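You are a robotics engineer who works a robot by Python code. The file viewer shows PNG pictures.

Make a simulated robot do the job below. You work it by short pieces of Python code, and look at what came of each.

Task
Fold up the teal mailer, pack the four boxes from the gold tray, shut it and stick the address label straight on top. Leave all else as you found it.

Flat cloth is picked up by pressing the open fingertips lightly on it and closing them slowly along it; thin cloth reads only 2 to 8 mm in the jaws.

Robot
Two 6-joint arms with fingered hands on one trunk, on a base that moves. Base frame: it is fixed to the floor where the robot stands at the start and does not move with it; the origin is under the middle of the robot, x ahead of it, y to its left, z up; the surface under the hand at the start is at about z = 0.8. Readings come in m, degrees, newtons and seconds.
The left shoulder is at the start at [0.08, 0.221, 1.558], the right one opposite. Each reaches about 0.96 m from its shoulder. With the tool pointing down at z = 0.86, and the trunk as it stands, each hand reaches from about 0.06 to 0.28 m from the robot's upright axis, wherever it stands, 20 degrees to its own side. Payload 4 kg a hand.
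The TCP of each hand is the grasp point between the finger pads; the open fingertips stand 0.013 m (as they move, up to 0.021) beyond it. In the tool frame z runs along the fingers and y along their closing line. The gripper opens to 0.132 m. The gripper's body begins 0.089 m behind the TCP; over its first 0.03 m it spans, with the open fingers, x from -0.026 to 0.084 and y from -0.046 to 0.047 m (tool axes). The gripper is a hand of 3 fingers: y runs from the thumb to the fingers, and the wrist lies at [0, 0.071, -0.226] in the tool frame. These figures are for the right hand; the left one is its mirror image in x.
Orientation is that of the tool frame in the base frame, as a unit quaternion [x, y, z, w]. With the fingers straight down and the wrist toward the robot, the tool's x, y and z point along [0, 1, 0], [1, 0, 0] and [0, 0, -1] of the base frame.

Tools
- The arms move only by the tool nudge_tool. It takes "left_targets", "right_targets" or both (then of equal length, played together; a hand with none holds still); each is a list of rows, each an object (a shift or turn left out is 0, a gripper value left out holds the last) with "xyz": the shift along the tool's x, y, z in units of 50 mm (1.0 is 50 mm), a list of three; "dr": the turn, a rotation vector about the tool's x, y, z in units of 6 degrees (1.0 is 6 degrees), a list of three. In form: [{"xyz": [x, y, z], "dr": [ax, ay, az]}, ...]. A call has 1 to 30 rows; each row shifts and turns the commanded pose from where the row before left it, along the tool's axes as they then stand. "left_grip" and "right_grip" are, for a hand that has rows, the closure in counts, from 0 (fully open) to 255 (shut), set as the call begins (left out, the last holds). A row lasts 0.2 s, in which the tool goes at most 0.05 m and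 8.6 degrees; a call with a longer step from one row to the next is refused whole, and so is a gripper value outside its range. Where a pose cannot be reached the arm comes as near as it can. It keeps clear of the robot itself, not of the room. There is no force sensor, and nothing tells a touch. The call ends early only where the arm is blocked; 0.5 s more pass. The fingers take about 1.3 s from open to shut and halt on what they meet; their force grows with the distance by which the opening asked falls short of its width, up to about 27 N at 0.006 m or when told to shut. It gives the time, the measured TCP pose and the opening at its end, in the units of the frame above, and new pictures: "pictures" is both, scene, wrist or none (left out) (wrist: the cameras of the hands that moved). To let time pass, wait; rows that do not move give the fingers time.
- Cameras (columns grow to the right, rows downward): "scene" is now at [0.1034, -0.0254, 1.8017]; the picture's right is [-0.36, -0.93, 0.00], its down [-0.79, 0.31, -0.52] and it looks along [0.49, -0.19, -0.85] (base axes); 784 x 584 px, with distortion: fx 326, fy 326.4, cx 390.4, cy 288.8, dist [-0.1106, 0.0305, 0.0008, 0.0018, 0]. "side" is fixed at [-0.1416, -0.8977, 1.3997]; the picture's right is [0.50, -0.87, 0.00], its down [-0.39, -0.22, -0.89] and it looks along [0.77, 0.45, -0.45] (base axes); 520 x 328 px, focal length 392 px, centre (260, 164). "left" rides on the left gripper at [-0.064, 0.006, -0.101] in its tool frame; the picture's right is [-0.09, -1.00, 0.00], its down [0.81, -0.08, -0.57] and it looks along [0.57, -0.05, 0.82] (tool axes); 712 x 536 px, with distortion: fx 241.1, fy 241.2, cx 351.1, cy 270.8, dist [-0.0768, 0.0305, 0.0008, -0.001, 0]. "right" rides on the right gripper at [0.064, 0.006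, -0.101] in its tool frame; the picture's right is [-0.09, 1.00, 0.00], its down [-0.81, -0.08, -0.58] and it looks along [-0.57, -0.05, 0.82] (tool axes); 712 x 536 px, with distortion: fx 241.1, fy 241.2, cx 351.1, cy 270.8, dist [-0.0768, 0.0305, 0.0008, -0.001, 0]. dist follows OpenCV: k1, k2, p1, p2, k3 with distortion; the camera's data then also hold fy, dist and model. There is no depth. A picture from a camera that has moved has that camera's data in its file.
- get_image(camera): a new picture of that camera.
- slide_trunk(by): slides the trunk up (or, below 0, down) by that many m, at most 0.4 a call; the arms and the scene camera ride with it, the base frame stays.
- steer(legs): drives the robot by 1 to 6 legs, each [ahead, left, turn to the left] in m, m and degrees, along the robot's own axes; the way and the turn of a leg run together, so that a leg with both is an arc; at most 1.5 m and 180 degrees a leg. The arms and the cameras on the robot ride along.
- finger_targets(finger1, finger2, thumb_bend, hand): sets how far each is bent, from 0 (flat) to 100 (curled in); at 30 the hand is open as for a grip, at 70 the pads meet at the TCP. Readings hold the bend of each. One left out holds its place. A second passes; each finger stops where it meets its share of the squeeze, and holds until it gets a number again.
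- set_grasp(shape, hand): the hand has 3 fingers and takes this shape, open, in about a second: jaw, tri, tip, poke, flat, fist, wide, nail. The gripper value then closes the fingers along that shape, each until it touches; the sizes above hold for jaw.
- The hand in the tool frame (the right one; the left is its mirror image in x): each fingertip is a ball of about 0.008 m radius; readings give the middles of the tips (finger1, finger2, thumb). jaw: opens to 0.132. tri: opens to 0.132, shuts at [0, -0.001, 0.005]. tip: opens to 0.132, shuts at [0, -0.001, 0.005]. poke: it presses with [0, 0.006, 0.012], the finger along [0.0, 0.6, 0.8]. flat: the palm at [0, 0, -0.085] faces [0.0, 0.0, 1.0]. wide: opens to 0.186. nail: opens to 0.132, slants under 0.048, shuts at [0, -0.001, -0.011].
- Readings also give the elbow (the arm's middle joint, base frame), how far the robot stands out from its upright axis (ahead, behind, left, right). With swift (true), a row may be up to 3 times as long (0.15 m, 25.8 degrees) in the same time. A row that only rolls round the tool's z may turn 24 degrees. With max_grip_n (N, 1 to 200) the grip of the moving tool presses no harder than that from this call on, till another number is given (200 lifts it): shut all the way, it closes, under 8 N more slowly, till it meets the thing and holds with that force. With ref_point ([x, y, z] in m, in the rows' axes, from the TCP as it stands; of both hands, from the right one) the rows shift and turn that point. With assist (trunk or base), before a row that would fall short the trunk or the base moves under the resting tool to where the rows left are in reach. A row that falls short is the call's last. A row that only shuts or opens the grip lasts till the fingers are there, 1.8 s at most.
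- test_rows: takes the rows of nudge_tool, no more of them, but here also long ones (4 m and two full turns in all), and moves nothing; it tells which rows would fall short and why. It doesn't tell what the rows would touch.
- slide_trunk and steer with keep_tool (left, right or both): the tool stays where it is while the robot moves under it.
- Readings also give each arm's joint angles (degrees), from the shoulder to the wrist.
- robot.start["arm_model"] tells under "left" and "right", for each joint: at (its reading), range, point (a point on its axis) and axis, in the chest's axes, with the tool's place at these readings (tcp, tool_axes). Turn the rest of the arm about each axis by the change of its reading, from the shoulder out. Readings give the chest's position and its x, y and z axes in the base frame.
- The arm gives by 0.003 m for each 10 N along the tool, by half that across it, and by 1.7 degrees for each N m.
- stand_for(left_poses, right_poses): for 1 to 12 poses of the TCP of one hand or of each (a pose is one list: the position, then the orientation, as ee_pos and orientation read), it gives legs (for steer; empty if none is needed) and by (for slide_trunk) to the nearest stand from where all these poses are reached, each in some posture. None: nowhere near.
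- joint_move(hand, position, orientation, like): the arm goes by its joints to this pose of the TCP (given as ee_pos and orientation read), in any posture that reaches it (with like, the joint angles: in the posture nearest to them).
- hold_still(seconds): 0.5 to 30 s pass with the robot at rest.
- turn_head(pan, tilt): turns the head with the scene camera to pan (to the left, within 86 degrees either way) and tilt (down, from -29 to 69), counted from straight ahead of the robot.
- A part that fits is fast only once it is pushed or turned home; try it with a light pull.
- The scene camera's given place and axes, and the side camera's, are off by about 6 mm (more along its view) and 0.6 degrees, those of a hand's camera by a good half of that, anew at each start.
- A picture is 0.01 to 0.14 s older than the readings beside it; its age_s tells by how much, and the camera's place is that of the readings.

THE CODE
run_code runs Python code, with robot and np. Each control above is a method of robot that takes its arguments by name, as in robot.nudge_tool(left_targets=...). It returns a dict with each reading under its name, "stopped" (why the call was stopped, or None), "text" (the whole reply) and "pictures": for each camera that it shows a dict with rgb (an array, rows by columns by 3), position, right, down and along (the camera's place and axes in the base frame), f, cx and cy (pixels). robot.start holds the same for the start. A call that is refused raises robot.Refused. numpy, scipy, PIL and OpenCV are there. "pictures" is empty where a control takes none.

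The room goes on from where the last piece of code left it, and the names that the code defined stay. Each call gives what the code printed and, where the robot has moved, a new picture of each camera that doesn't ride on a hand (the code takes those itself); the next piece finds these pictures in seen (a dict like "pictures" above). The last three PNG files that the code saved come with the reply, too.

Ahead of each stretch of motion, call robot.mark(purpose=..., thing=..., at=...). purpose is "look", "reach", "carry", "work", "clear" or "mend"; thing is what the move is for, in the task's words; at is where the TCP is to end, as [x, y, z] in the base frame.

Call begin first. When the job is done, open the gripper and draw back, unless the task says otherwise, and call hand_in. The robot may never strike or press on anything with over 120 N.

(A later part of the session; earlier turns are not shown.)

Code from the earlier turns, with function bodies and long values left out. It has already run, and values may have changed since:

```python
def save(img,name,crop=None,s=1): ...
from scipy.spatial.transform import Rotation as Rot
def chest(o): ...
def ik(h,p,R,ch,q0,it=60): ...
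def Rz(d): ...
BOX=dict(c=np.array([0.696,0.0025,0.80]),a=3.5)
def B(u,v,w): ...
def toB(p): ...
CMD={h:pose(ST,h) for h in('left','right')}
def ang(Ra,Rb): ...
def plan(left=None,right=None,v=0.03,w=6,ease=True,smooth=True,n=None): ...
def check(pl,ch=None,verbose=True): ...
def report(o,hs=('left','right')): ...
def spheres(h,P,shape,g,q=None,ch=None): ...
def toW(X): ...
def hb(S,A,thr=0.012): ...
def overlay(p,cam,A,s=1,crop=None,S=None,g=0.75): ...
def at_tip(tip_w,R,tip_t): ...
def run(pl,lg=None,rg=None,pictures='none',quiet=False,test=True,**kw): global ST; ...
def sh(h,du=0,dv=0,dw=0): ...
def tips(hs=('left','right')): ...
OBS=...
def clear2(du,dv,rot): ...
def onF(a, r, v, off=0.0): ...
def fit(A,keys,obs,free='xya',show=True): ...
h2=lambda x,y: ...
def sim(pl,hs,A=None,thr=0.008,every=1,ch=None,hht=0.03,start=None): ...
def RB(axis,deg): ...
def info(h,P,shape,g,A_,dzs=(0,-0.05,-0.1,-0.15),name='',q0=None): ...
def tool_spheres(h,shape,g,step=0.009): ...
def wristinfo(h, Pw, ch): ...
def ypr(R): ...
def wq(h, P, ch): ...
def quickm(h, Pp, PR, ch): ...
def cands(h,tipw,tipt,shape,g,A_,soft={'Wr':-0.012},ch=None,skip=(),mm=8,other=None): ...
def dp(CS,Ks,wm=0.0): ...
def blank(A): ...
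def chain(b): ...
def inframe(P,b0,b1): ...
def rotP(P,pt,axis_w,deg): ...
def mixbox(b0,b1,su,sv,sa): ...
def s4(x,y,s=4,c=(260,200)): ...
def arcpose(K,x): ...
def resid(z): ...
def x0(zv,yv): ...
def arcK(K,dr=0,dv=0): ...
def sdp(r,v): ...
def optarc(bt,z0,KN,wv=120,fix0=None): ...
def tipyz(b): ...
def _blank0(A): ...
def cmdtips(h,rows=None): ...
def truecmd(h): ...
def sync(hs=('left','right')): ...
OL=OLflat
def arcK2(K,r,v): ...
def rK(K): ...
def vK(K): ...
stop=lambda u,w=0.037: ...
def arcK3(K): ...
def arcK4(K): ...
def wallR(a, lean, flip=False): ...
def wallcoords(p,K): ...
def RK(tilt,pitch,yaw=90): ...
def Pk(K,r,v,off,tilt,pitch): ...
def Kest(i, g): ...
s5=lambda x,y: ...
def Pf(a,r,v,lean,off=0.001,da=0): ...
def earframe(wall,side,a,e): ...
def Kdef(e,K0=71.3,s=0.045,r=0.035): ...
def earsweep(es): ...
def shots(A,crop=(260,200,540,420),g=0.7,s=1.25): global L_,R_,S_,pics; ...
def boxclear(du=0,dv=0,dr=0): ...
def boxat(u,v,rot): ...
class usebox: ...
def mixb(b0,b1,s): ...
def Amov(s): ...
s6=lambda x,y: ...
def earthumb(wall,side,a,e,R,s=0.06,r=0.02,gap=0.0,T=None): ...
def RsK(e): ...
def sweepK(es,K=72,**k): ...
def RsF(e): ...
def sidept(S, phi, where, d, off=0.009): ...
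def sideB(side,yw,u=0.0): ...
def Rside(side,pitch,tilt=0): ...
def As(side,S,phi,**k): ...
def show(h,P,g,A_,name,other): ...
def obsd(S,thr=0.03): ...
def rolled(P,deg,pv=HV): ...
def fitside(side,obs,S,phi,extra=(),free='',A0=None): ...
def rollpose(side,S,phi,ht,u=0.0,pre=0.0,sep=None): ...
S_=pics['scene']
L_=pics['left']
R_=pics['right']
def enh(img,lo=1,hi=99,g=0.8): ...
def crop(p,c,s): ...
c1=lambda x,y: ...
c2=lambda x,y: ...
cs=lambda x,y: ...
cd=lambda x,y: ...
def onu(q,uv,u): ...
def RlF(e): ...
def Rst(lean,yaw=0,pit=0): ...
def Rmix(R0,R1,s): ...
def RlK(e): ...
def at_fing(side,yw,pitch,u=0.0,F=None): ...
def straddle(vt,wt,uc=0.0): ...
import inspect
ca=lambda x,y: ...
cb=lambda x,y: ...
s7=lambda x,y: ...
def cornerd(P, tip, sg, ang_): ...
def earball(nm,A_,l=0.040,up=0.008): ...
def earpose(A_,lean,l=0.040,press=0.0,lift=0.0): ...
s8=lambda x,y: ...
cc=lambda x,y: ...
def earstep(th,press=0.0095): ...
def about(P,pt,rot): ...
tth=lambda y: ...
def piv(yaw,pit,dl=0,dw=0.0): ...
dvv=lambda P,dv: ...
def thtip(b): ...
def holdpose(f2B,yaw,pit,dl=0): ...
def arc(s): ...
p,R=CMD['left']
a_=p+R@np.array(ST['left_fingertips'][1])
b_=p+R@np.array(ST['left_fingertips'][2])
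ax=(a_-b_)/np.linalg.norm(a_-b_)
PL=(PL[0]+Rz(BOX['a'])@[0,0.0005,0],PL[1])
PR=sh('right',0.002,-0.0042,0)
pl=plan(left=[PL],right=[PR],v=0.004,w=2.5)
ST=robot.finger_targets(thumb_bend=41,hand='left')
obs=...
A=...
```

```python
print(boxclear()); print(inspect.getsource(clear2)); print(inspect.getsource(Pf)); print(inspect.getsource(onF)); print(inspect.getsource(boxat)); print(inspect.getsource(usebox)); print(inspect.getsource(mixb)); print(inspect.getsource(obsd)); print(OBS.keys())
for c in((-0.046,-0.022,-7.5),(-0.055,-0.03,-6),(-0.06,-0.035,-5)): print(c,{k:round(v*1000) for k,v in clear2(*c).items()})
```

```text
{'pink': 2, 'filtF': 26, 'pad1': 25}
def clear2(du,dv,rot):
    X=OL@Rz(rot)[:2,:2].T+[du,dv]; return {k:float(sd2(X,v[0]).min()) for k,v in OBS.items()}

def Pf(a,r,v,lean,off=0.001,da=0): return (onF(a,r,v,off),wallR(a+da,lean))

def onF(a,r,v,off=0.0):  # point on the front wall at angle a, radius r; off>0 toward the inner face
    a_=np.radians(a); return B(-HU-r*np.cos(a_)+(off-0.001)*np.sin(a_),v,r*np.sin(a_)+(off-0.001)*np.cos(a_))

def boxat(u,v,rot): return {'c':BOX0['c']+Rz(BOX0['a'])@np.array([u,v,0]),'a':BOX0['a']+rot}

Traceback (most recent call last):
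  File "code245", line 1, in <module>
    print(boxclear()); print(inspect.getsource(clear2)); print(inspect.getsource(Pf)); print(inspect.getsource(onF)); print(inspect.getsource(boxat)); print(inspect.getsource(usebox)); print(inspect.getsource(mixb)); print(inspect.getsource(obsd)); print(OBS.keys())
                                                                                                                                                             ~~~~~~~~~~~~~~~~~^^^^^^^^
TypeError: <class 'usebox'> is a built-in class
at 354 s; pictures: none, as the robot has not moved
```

```python
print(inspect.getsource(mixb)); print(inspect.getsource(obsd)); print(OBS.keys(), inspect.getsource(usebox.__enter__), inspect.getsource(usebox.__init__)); print(OL.round(3).tolist())
for k,v in OBS.items(): print(k,np.round(v[0],3).tolist(),v[1:])
for c in((-0.046,-0.022,-7.5),(-0.055,-0.03,-6),(-0.06,-0.035,-5)): print(c,{k:round(v*1000) for k,v in clear2(*c).items()})
```

```text
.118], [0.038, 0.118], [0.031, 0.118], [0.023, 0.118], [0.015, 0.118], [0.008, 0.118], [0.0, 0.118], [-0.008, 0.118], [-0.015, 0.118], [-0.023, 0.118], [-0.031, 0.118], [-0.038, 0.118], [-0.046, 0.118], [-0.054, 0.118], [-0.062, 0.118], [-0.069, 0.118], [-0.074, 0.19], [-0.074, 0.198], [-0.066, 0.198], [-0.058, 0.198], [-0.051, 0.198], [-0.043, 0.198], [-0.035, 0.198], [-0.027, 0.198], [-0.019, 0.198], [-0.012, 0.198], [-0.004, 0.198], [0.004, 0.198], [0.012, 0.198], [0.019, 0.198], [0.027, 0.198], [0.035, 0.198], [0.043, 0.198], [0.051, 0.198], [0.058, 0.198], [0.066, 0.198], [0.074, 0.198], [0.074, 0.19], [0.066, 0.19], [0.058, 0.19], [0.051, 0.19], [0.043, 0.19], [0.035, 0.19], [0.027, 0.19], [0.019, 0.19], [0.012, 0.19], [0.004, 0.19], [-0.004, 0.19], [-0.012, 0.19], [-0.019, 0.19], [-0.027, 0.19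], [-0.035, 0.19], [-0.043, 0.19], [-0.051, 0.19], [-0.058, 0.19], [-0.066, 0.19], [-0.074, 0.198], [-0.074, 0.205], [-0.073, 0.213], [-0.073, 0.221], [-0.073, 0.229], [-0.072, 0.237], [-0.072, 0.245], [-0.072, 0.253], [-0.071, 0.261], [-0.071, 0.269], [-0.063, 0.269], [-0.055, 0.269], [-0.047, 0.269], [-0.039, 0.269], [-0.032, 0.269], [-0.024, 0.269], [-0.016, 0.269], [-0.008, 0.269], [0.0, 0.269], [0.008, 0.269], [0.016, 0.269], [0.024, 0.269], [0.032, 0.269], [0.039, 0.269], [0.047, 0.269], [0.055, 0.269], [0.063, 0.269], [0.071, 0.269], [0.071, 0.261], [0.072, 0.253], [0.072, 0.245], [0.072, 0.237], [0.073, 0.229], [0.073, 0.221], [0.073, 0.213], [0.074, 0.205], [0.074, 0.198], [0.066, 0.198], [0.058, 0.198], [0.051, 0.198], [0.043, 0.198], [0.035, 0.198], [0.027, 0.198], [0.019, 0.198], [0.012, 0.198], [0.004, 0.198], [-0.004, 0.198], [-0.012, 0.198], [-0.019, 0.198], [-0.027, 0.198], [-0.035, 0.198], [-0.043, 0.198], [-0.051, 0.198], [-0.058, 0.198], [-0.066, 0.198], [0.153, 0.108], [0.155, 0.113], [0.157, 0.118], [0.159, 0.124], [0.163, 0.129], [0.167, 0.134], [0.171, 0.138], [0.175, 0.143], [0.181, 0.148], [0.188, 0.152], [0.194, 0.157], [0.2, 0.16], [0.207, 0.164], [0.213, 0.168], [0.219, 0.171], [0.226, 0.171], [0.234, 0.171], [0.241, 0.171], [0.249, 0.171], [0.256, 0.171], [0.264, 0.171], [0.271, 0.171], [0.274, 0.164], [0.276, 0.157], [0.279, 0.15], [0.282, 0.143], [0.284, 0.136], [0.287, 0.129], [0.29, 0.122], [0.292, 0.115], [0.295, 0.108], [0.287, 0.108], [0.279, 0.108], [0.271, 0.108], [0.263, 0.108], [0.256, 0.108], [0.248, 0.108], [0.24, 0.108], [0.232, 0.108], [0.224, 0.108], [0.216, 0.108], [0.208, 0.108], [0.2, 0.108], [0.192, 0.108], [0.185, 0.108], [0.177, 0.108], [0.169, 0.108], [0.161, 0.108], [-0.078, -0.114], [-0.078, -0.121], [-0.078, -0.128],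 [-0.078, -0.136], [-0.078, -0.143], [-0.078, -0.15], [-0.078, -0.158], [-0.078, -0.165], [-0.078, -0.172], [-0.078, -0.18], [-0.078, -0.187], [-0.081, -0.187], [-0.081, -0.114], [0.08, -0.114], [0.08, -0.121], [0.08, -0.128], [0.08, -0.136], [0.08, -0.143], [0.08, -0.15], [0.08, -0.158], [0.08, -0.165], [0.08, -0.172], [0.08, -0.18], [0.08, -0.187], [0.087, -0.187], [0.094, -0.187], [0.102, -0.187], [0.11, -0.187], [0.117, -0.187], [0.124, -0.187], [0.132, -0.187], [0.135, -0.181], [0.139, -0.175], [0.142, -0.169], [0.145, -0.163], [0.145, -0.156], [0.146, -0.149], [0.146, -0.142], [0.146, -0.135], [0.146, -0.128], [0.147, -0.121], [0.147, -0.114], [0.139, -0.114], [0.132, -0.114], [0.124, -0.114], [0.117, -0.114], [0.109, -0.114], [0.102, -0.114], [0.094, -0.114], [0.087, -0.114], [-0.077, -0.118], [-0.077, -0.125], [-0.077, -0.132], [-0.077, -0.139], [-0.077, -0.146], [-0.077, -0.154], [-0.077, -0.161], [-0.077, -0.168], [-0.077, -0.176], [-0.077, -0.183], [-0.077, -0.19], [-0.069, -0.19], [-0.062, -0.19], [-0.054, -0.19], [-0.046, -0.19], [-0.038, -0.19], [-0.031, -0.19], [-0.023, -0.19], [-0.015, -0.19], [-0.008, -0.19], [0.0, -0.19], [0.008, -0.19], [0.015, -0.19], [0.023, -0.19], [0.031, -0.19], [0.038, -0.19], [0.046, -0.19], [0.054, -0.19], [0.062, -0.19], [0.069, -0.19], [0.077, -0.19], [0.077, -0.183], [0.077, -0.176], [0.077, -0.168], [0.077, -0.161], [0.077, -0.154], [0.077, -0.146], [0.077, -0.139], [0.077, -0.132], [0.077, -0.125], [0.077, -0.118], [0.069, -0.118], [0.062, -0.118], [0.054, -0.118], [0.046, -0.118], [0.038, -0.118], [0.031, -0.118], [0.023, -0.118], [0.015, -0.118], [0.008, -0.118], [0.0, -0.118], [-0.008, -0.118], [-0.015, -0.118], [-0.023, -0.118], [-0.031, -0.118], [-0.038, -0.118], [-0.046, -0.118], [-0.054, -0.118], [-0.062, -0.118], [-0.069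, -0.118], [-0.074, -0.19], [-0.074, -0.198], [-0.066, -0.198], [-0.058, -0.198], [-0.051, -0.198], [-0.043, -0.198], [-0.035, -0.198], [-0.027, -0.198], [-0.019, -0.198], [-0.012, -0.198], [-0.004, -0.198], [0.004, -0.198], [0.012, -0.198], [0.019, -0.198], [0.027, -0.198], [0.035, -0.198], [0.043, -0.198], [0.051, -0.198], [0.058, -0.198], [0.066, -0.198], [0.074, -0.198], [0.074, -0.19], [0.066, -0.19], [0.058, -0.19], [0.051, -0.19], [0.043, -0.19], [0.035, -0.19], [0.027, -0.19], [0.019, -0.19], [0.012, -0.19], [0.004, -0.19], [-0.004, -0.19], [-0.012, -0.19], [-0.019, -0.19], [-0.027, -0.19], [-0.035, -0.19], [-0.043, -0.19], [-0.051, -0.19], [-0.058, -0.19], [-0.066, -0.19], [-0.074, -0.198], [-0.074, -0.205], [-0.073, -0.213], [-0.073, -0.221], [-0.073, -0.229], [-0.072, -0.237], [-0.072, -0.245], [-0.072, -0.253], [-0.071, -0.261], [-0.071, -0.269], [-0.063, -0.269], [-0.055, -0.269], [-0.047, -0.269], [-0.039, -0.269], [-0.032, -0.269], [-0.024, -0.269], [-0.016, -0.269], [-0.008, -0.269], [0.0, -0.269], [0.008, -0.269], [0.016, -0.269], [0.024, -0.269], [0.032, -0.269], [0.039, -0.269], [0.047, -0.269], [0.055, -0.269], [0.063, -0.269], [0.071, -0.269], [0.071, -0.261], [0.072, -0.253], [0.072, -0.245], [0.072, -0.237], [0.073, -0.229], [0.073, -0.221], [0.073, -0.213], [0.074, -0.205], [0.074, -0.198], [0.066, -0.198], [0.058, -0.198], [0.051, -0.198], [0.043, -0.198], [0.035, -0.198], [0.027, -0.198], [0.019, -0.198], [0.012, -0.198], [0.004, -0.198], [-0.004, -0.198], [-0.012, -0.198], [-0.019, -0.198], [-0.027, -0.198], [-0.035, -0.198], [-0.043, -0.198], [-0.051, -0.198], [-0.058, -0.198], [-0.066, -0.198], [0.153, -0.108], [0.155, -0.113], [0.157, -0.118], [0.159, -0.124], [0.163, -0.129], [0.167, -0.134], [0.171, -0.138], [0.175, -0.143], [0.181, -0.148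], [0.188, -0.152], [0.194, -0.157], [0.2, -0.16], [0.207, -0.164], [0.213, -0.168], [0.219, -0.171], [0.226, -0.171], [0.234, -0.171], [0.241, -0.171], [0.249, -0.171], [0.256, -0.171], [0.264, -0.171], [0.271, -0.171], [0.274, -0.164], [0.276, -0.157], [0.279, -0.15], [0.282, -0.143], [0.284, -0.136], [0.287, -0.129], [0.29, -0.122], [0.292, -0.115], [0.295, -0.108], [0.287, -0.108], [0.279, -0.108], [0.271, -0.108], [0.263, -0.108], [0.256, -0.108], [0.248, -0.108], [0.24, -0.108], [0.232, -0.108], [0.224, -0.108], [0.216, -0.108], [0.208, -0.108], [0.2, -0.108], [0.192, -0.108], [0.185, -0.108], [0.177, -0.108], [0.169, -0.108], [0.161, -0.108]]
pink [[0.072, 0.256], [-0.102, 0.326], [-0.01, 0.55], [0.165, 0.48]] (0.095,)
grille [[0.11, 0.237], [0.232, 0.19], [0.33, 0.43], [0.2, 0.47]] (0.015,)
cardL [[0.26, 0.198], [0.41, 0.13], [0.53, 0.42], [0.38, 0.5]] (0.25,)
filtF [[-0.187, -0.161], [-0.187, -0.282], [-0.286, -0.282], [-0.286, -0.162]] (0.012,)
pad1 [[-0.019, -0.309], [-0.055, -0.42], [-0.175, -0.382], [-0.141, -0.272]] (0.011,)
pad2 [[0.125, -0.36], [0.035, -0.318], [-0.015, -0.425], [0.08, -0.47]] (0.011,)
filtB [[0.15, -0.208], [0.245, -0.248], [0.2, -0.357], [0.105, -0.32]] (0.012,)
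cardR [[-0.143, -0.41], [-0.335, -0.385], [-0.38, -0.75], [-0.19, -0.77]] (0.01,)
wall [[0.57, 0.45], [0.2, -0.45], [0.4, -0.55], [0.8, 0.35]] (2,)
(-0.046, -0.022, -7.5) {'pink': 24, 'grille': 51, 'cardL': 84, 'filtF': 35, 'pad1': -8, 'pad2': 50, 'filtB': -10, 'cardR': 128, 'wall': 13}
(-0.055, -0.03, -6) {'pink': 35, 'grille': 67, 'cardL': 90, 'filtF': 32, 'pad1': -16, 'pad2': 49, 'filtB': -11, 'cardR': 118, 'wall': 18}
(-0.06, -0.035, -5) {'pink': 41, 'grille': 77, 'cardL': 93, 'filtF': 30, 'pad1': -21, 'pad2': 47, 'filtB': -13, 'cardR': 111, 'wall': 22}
at 354 s; pictures: none, as the robot has not moved
```

```python
PP=Pf(68,0.052,0.060,-30)
mid=(CMD['left'][0]*0.5+PP[0]*0.5+[0,0,0.004],Rmix(CMD['left'][1],PP[1],0.5))
pl=plan(left=[mid,PP],v=0.012,w=5)
sim(pl,{'left':('jaw',75,140),'right':('jaw',0,(47,64))},A,0.012,1)
TB=boxat(-0.058,-0.024,-5.5)
def rel(P): return (toB(P[0]),Rz(BOX['a']).T@P[1])
def absl(Q): return (toW(Q[0]),Rz(BOX['a'])@Q[1])
BC=dict(BOX); rl=rel(PP); rr0=rel(CMD['right'])
with usebox(TB): rr1=rel(rollpose('r',82,44,0.044)[0])
print(rr0[0],rr1[0],ang(rr0[1],rr1[1]))
WL=[];WR=[]
for s in np.linspace(0,1,9)[1:]:
    with usebox(mixb(BC,TB,s)):
        WL.append(absl(rl)); WR.append(absl((rr0[0]*(1-s)+rr1[0]*s,Rmix(rr0[1],rr1[1],s))))
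        print(round(s,2),boxclear(),[ (lambda q,e:(q.round(0).astype(int).tolist(),round(float(e),4)))(*ik(h,*P,chest(ST),np.array(ST[h+'_joint angles']),300)) for h,P in(('left',WL[-1]),('right',WR[-1]))])
```

```text
left rows 4 min margin 13 max err 0.0000 max joint step 4 end q [ -5.   6.   0.  63.  18. -95. -29.]
0  L{F: (12, th2)}
[-0.00743713 -0.1602113   0.06557202] [ 4.69051597e-17 -1.35324543e-01  6.37971249e-02] 17.20375252557847
0.12 {'pink': 6, 'filtF': 26, 'pad1': 22} [([-6, 4, 0, 66, 19, -95, -27], 0.0), ([17, 12, 0, 49, 26, -70, -115], 0.0)]
0.25 {'pink': 10, 'filtF': 27, 'pad1': 18} [([-6, 3, 0, 68, 20, -94, -24], 0.0), ([17, 13, 0, 47, 28, -70, -117], 0.0)]
0.38 {'pink': 14, 'filtF': 28, 'pad1': 12} [([-7, 1, 0, 70, 21, -94, -22], 0.0), ([18, 14, 0, 44, 29, -69, -119], 0.0001)]
0.5 {'pink': 17, 'filtF': 28, 'pad1': 7} [([-9, -1, 0, 72, 23, -93, -19], 0.0), ([19, 15, 0, 42, 31, -69, -121], 0.0001)]
0.62 {'pink': 19, 'filtF': 29, 'pad1': 2} [([-10, -3, 0, 74, 24, -92, -17], 0.0), ([19, 17, 0, 39, 32, -69, -123], 0.0)]
0.75 {'pink': 21, 'filtF': 30, 'pad1': -3} [([-11, -4, 0, 75, 25, -91, -14], 0.0), ([20, 18, 0, 35, 34, -68, -125], 0.0)]
0.88 {'pink': 25, 'filtF': 31, 'pad1': -7} [([-13, -6, 0, 77, 26, -90, -11], 0.0001), ([20, 19, 0, 32, 35, -67, -127], 0.0001)]
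1.0 {'pink': 30, 'filtF': 31, 'pad1': -12} [([-14, -7, 0, 79, 27, -88, -9], 0.0002), ([21, 21, 0, 27, 37, -67, -129], 0.0002)]
at 354 s; pictures: none, as the robot has not moved
```

```python
robot.mark(purpose='mend',thing='front wall of the teal mailer',at=PP[0].round(3).tolist())
run(pl,lg=140,quiet=True); run({'left':[CMD['left']]},lg=255)
shots(A,(250,170,550,440)); report(ST); tips()
```

```text
left box [-0.0964  0.0565  0.0472] err mm [ 0.1 -3.5 -1.1] deg 0.3 w 0.0002 bend [70.0, 70.0, 71.0]
left box [-0.0964  0.0565  0.0472] err mm [ 0.1 -3.5 -1.1] deg 0.3 w 0.0002 bend [70.0, 70.0, 71.0]
right box [-0.0077 -0.1589  0.0649] err mm [-0.3  1.3 -0.7] deg 0.4 w 0.0455 bend [52.0, 48.0, 65.0]
   left tipsB [[-0.0907, 0.0437, 0.0517], [-0.0862, 0.0647, 0.0401], [-0.1018, 0.0549, 0.0423]] tool [[-0.0122, 0.0069, 0.0046], [0.0122, 0.0069, 0.0049], [-0.0001, -0.0068, 0.003]]
   right tipsB [[-0.0234, -0.1418, 0.0959], [-0.0017, -0.1316, 0.0999], [-0.0072, -0.1624, 0.0414]] tool [[0.0116, 0.0367, 0.0048], [-0.0118, 0.0426, 0.0076], [0.0001, -0.0227, 0.007]]
at 359 s; pictures: scene, side, a.png, b.png, c.png
```

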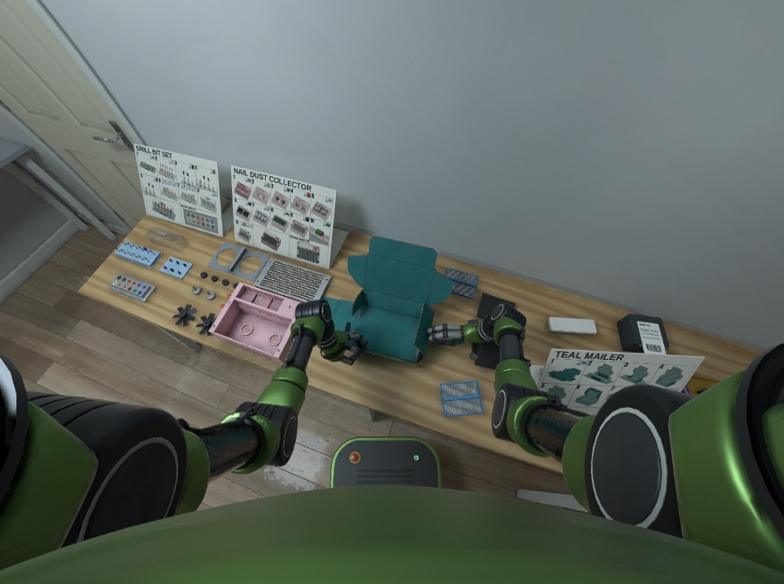

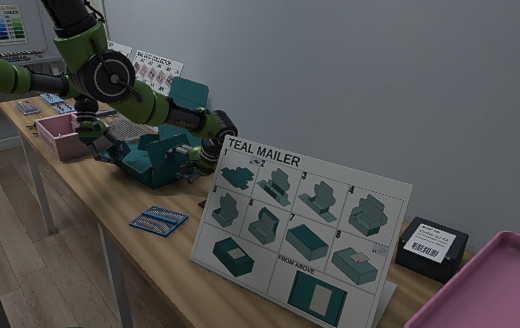

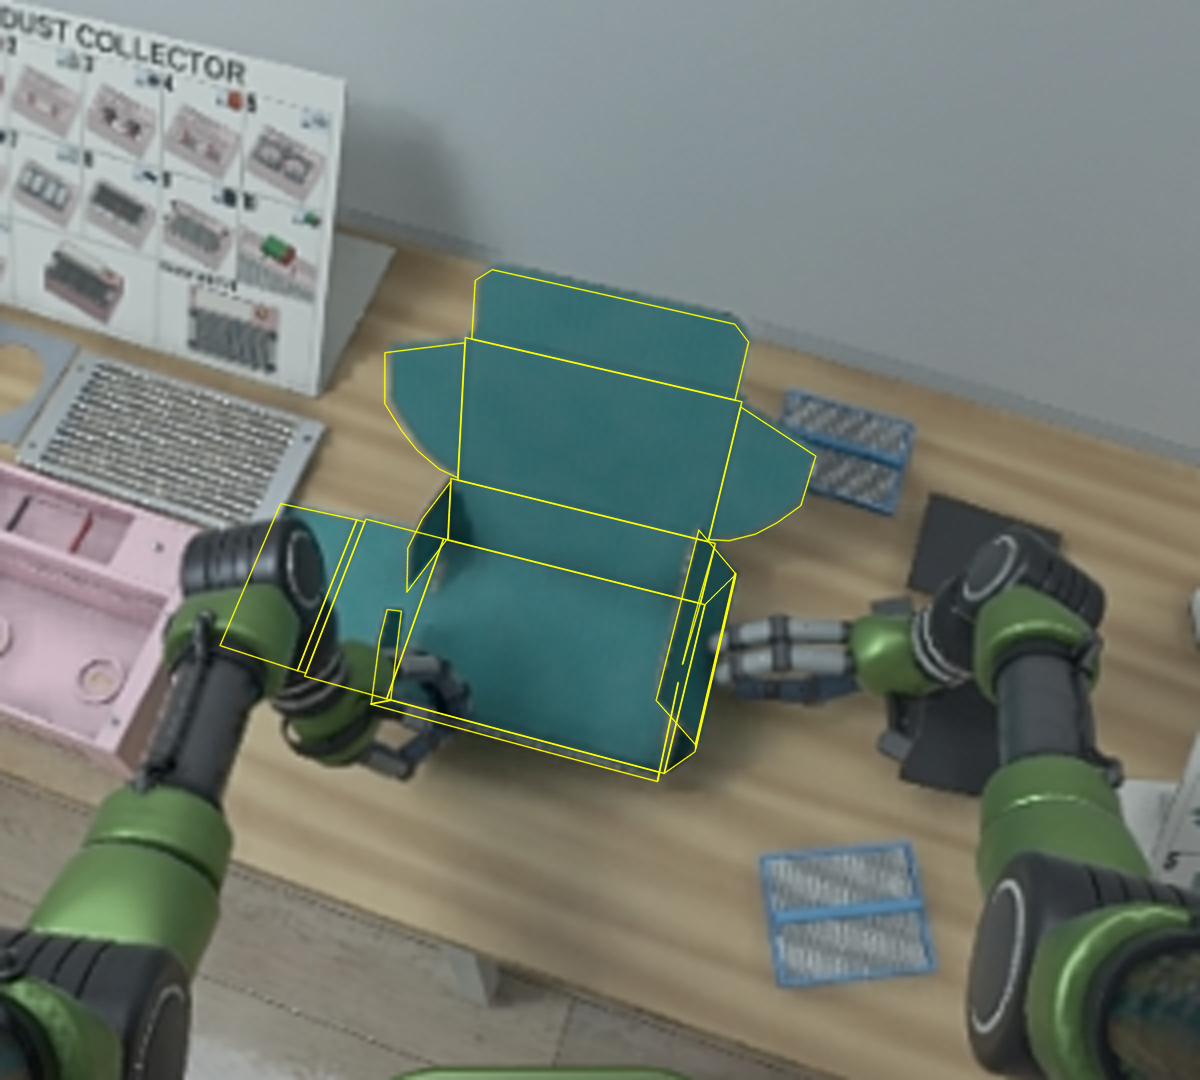

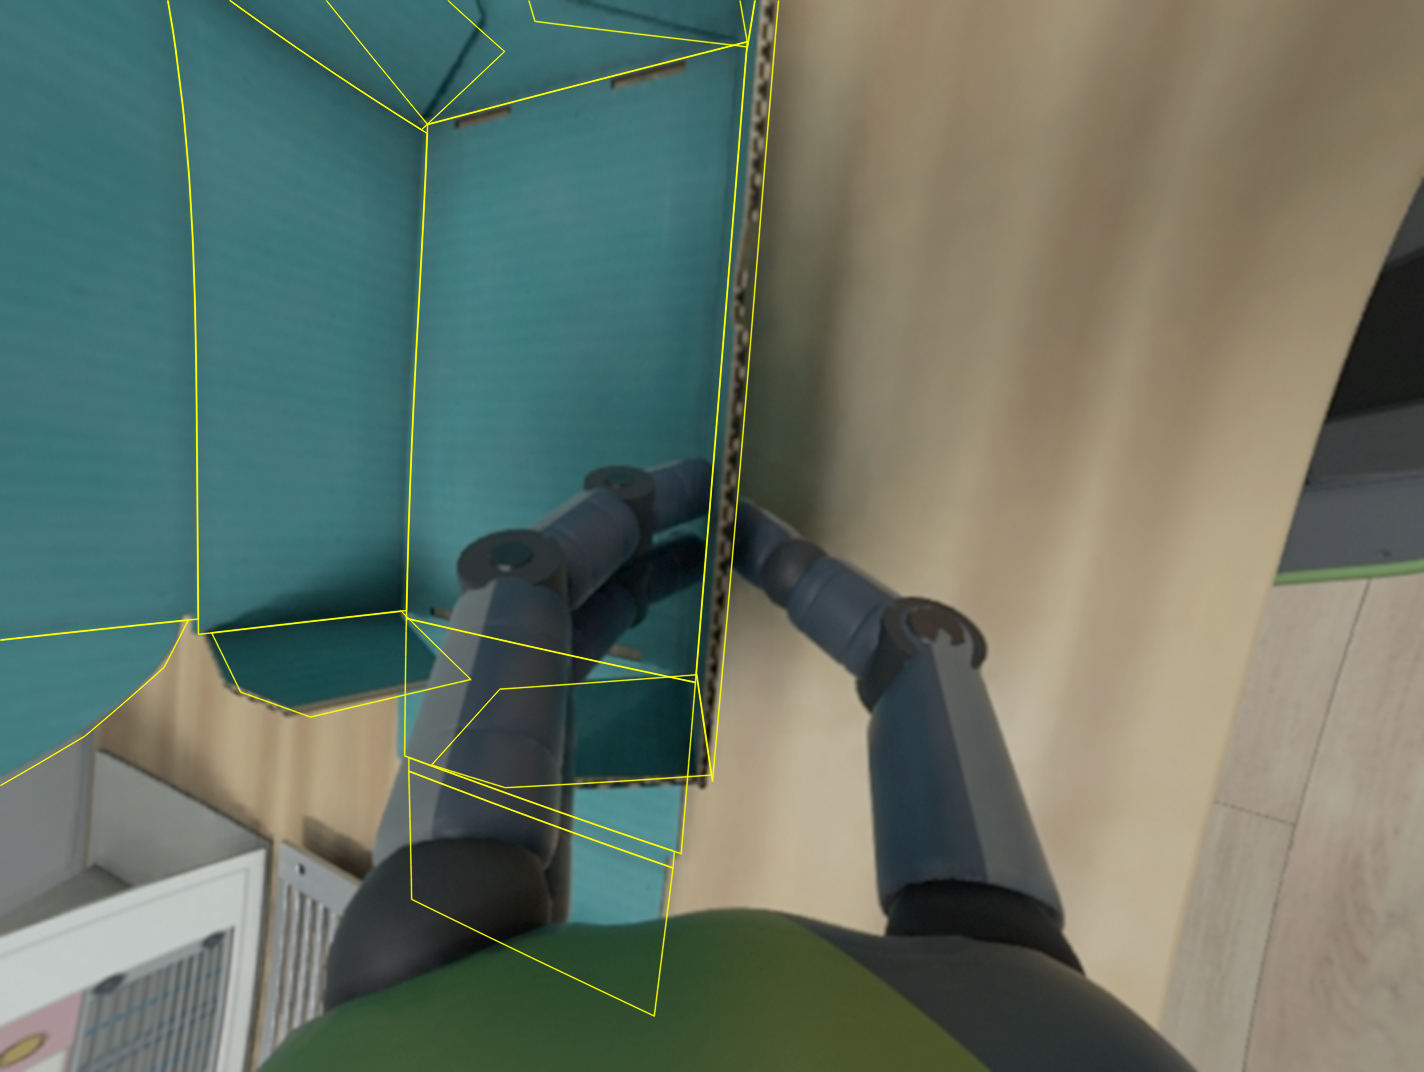

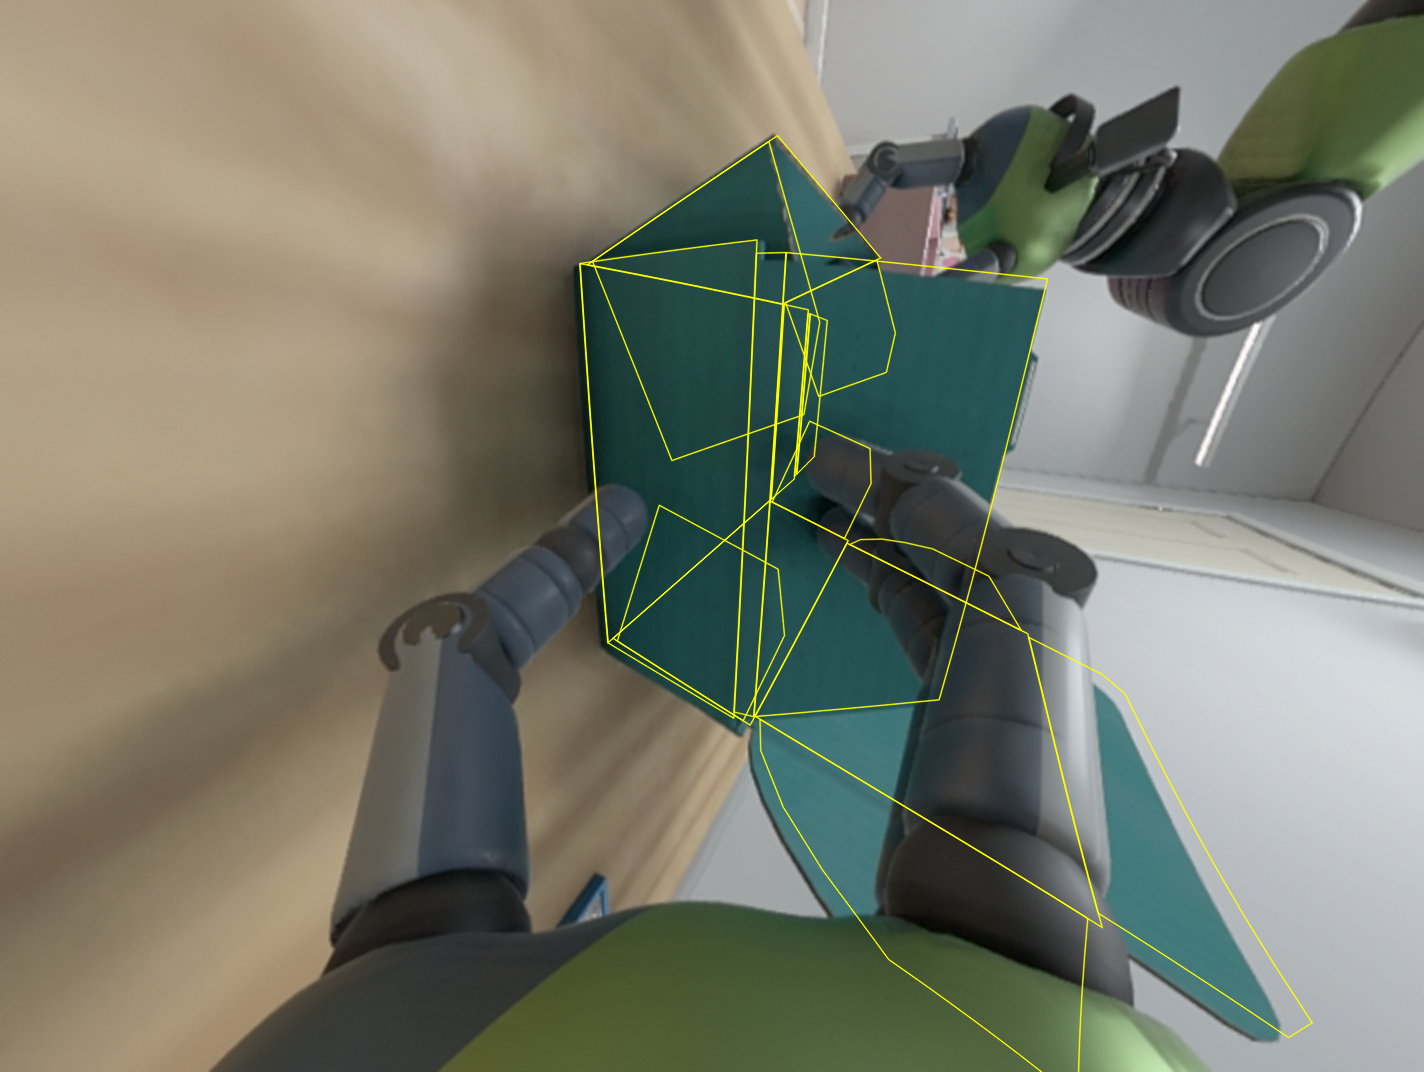

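```python
pl=plan(left=WL,right=WR,v=0.009,w=3)
robot.mark(purpose='mend',thing='teal mailer',at=WL[-1][0].round(3).tolist())
check(pl); run(pl,quiet=True); BOX.update(TB); A=As('r',82,44,F=68); shots(A,(250,170,550,440)); report(ST); tips()
```

```text
left rows 11 min margin 20 max err 0.0002 max joint step 2 end q [-14.  -8.   0.  79.  27. -88.  -9.]
right rows 11 min margin 26 max err 0.0002 max joint step 3 end q [  21.   21.    0.   28.   37.  -67. -129.]
left box [-0.0976  0.0604  0.0468] err mm [-1.2  0.4 -1.5] deg 0.4 w 0.0002 bend [70.0, 71.0, 71.0]
right box [-0.001  -0.1346  0.0655] err mm [-1.   0.8  1.7] deg 0.2 w 0.0455 bend [52.0, 47.0, 65.0]
   left tipsB [[-0.092, 0.0475, 0.0512], [-0.0875, 0.0691, 0.0409], [-0.103, 0.0588, 0.0419]] tool [[-0.0122, 0.0069, 0.0046], [0.0121, 0.0073, 0.0037], [-0.0001, -0.0068, 0.003]]
   right tipsB [[-0.0125, -0.1205, 0.0997], [0.0119, -0.1184, 0.1093], [-0.0011, -0.1336, 0.0417]] tool [[0.0116, 0.0367, 0.0048], [-0.0128, 0.0466, 0.0044], [0.0001, -0.0227, 0.007]]
at 361 s; pictures: scene, side, a.png, b.png, c.png
```

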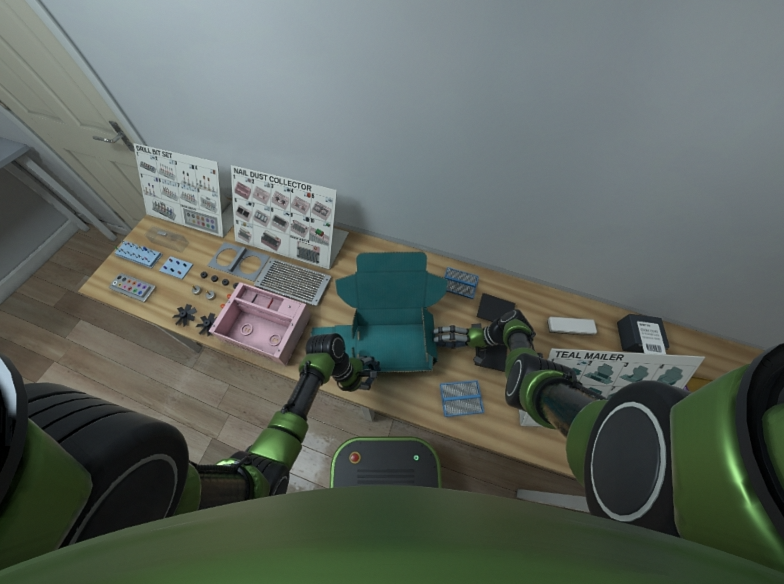

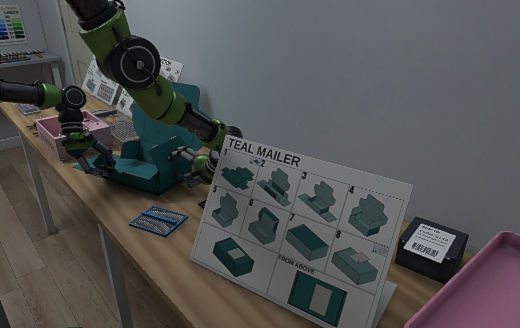

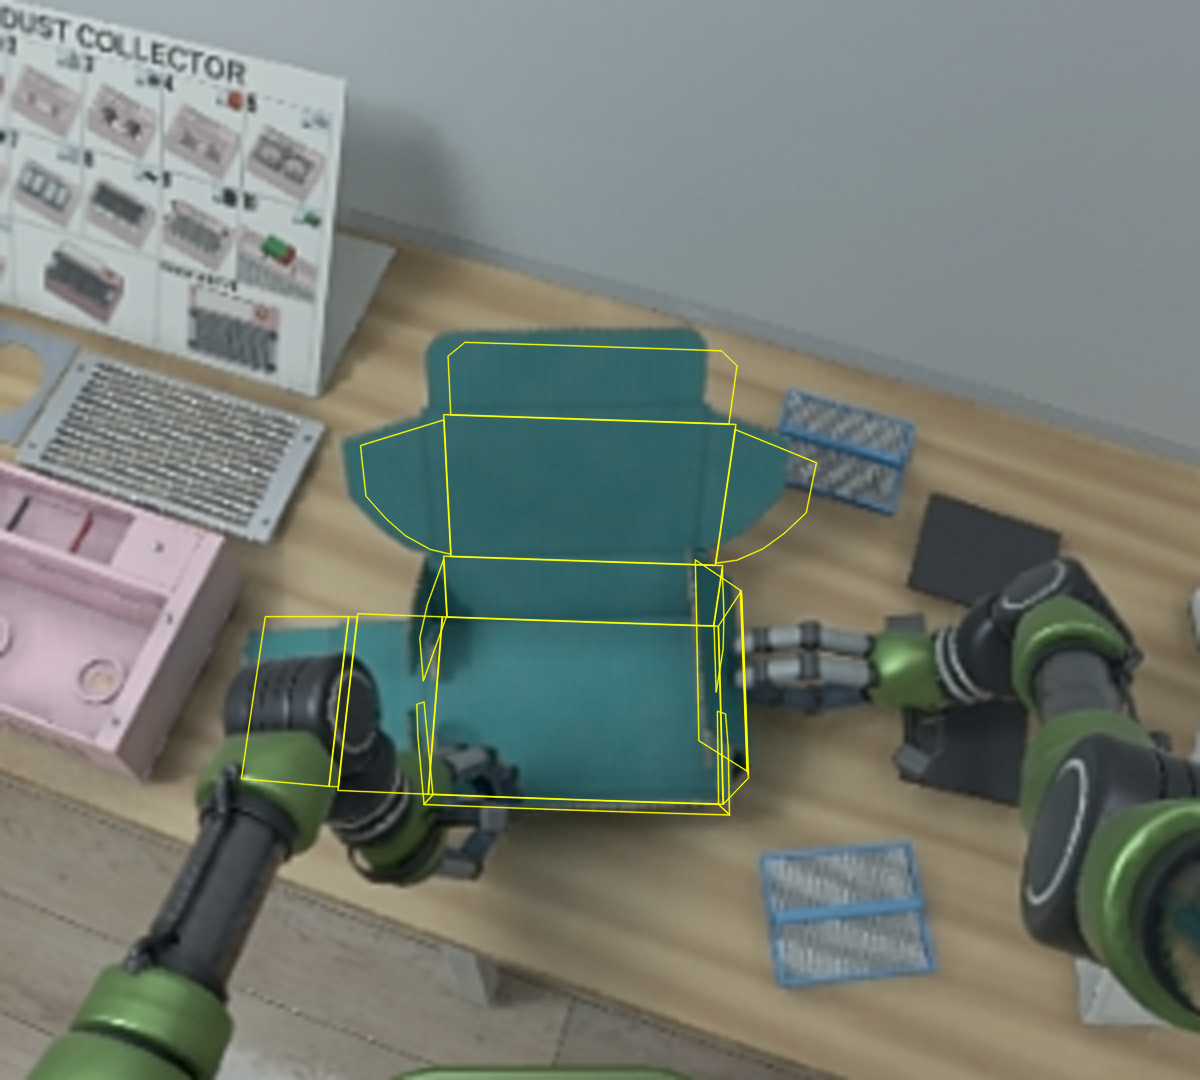

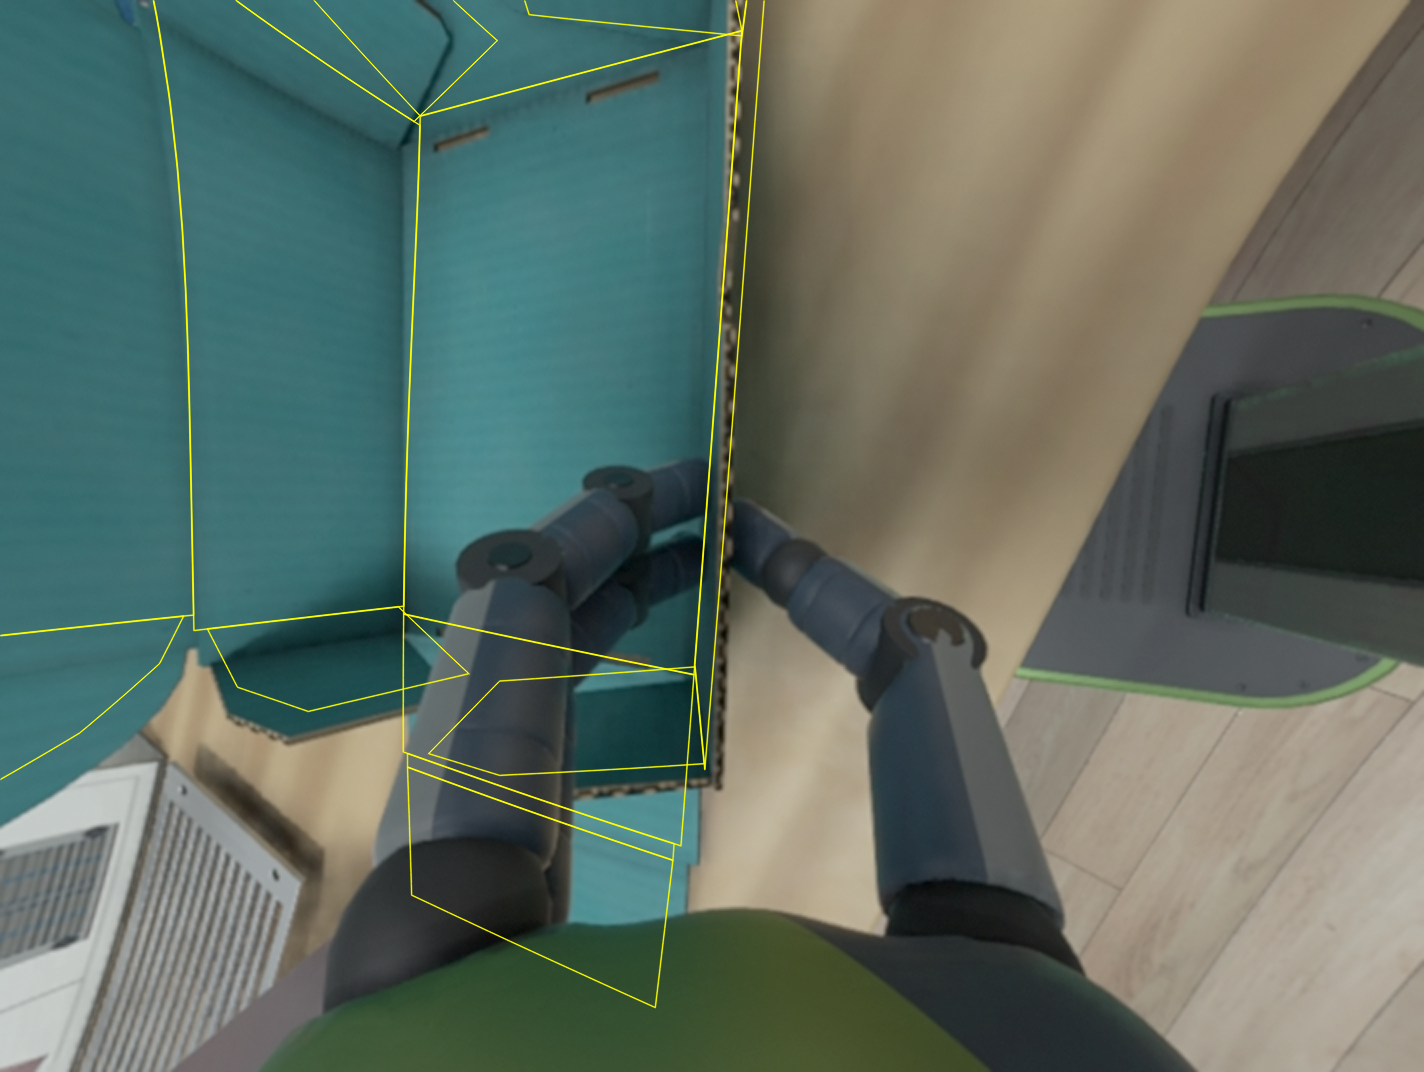

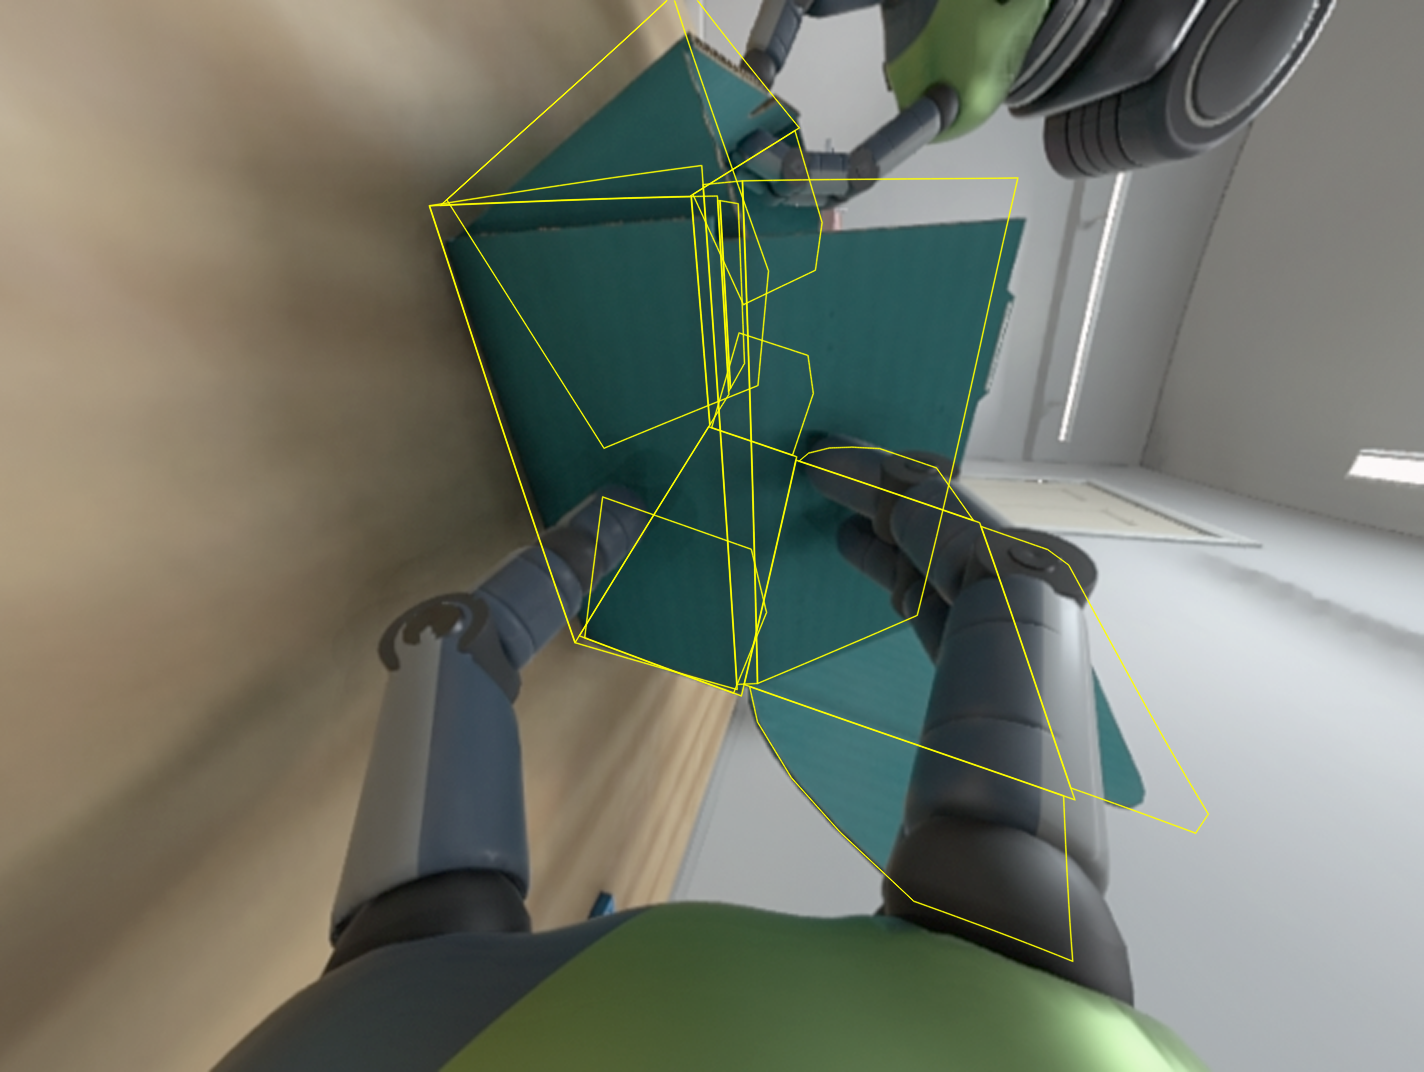

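```python
obs=[('left',L_,('Sl',1),h2(697,864)),('left',L_,('F',2),h2(717,788)),('left',L_,('F',1,2),h2(733,40)),('left',L_,('eKl',2),h2(288,738)),
 ('left',L_,('K',0,3),h2(404,400)),('left',L_,('base',1),h2(402,145)),('left',L_,('K',1,2),h2(185,350)),('left',L_,('K',2),h2(200,662)),
 ('right',R_,('Sr',0,3),h2(447,245)),('right',R_,('Sr',0,3),h2(582,618)),('right',R_,('Sr',0,1),h2(600,224)),('right',R_,('F',1),h2(689,38)),('scene',S_,('T',2,3),s8(570,329)),('scene',S_,('Wl',5),s8(342,439)),('scene',S_,('Il',2),s8(249,632))]
A=fit(dict(A,K=71,F=68,eFl=82,eKl=80),['F','K','eKl','L'],obs,'xya'); report(ST); tips()
A=fitside('r',[('right',R_,('Sr',1),h2(712,217)),('right',R_,('Sr',1,2),h2(737,680)),('right',R_,('Ir',1),h2(1025,218)),('right',R_,('Ir',1,2),h2(962,460))],80,40)
save(overlay(S_,'scene',A,4,(250,170,550,440)),'a.png'); save(overlay(L_,'left',A,2,g=0.7),'b.png'); save(overlay(R_,'right',A,2,g=0.7),'c.png')
HE=0.0665
def groove(K,ve,l=0.036,lean=-48,yaw=0,pit=0,y=0.065,dw=0.0):
    # f1 on the rear ear's top edge (ear centre at v=ve), f2 outside it
    k=np.radians(K); h=np.array([np.cos(k),0,np.sin(k)]); d=np.array([-np.sin(k),0,np.cos(k)])
    f1=np.array([0.077,ve-0.0065,0])+(HE+0.0062)*h+l*d+[0,0,dw]
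    return at_tip(B(*f1),Rst(lean,yaw,pit),np.array([-0.012,y,0.005]))
q0=np.array([0,25,0,40,24,-105,-28.])
for nm,P,A_ in(('hover',groove(71.7,0.124,dw=0.012),A),('touch',groove(71.7,0.121),A),('mid',groove(82,0.119,yaw=2,pit=1),dict(A,K=82)),('up',groove(90,0.118,yaw=5,pit=4.5,dw=-0.004),dict(A,K=90))):
    q,e=ik('left',*P,chest(ST),q0,600); S=spheres('left',P,'jaw',(36,0),q)
    print(nm,[toB(P[0]+P[1]@t).round(3).tolist() for t in(np.array([-0.012,0.065,0.005]),np.array([0.012,0.065,0.005]),thtip(0),thtip(25),thtip(38))],q.round(0),round(float(e),4),str(hb(S,A_,0.012)).replace("'",""),obsd(S))
```

```text
{'F': 67.4, 'K': 66.8, 'eKl': 81.6, 'L': 2.2} box [-0.0553 -0.0159  0.    ] -2.86 res [-0.8 -1.7  1.3 -1.   4.1  0.1 -0.   0.7  2.9  0.4 -0.4 -0.8 -0.7  3.1
  1.3  0.5  1.3  1.6 -0.2  0.   0.3  0.3 -1.2]
left box [-0.097   0.0566  0.0468] err mm [-1.1  0.4 -1.5] deg 0.4 w 0.0002 bend [70.0, 71.0, 71.0]
right box [-0.0094 -0.1426  0.0655] err mm [-0.9  0.8  1.7] deg 0.2 w 0.0455 bend [52.0, 47.0, 65.0]
   left tipsB [[-0.092, 0.0435, 0.0512], [-0.0864, 0.0648, 0.0409], [-0.1025, 0.0553, 0.0419]] tool [[-0.0122, 0.0069, 0.0046], [0.0121, 0.0073, 0.0037], [-0.0001, -0.0068, 0.003]]
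   right tipsB [[-0.0203, -0.128, 0.0997], [0.0042, -0.127, 0.1093], [-0.0095, -0.1417, 0.0417]] tool [[0.0116, 0.0367, 0.0048], [-0.0128, 0.0466, 0.0044], [0.0001, -0.0227, 0.007]]
S,phi,extra [80.7 40.9] shift [] res [-2.2 -1.8  2.5  0.  -5.1  0. ]
hover [[0.066, 0.118, 0.092], [0.066, 0.134, 0.074], [-0.103, 0.14, 0.096], [-0.079, 0.128, 0.086], [-0.061, 0.126, 0.084]] [   7.   26.    0.   29.   31. -107.  -30.] 0.0 {eKl: (4, f12)} {}
touch [[0.066, 0.114, 0.08], [0.066, 0.131, 0.062], [-0.103, 0.137, 0.084], [-0.079, 0.125, 0.074], [-0.061, 0.123, 0.072]] [  7.  34.   0.  12.  30. -99. -35.] 0.0006 {eKl: (-4, f12)} {}
mid [[0.051, 0.112, 0.077], [0.051, 0.129, 0.059], [-0.117, 0.129, 0.078], [-0.094, 0.118, 0.068], [-0.075, 0.117, 0.067]] [   7.   23.    0.   32.   33. -105.  -29.] 0.0 {eKl: (0, f12)} {}
up [[0.041, 0.112, 0.069], [0.041, 0.128, 0.051], [-0.128, 0.119, 0.059], [-0.103, 0.11, 0.051], [-0.085, 0.109, 0.051]] [   7.   17.    0.   40.   35. -102.  -28.] 0.0 {eKl: (-3, f12)} {}
at 361 s; pictures: a.png, b.png, c.png
```

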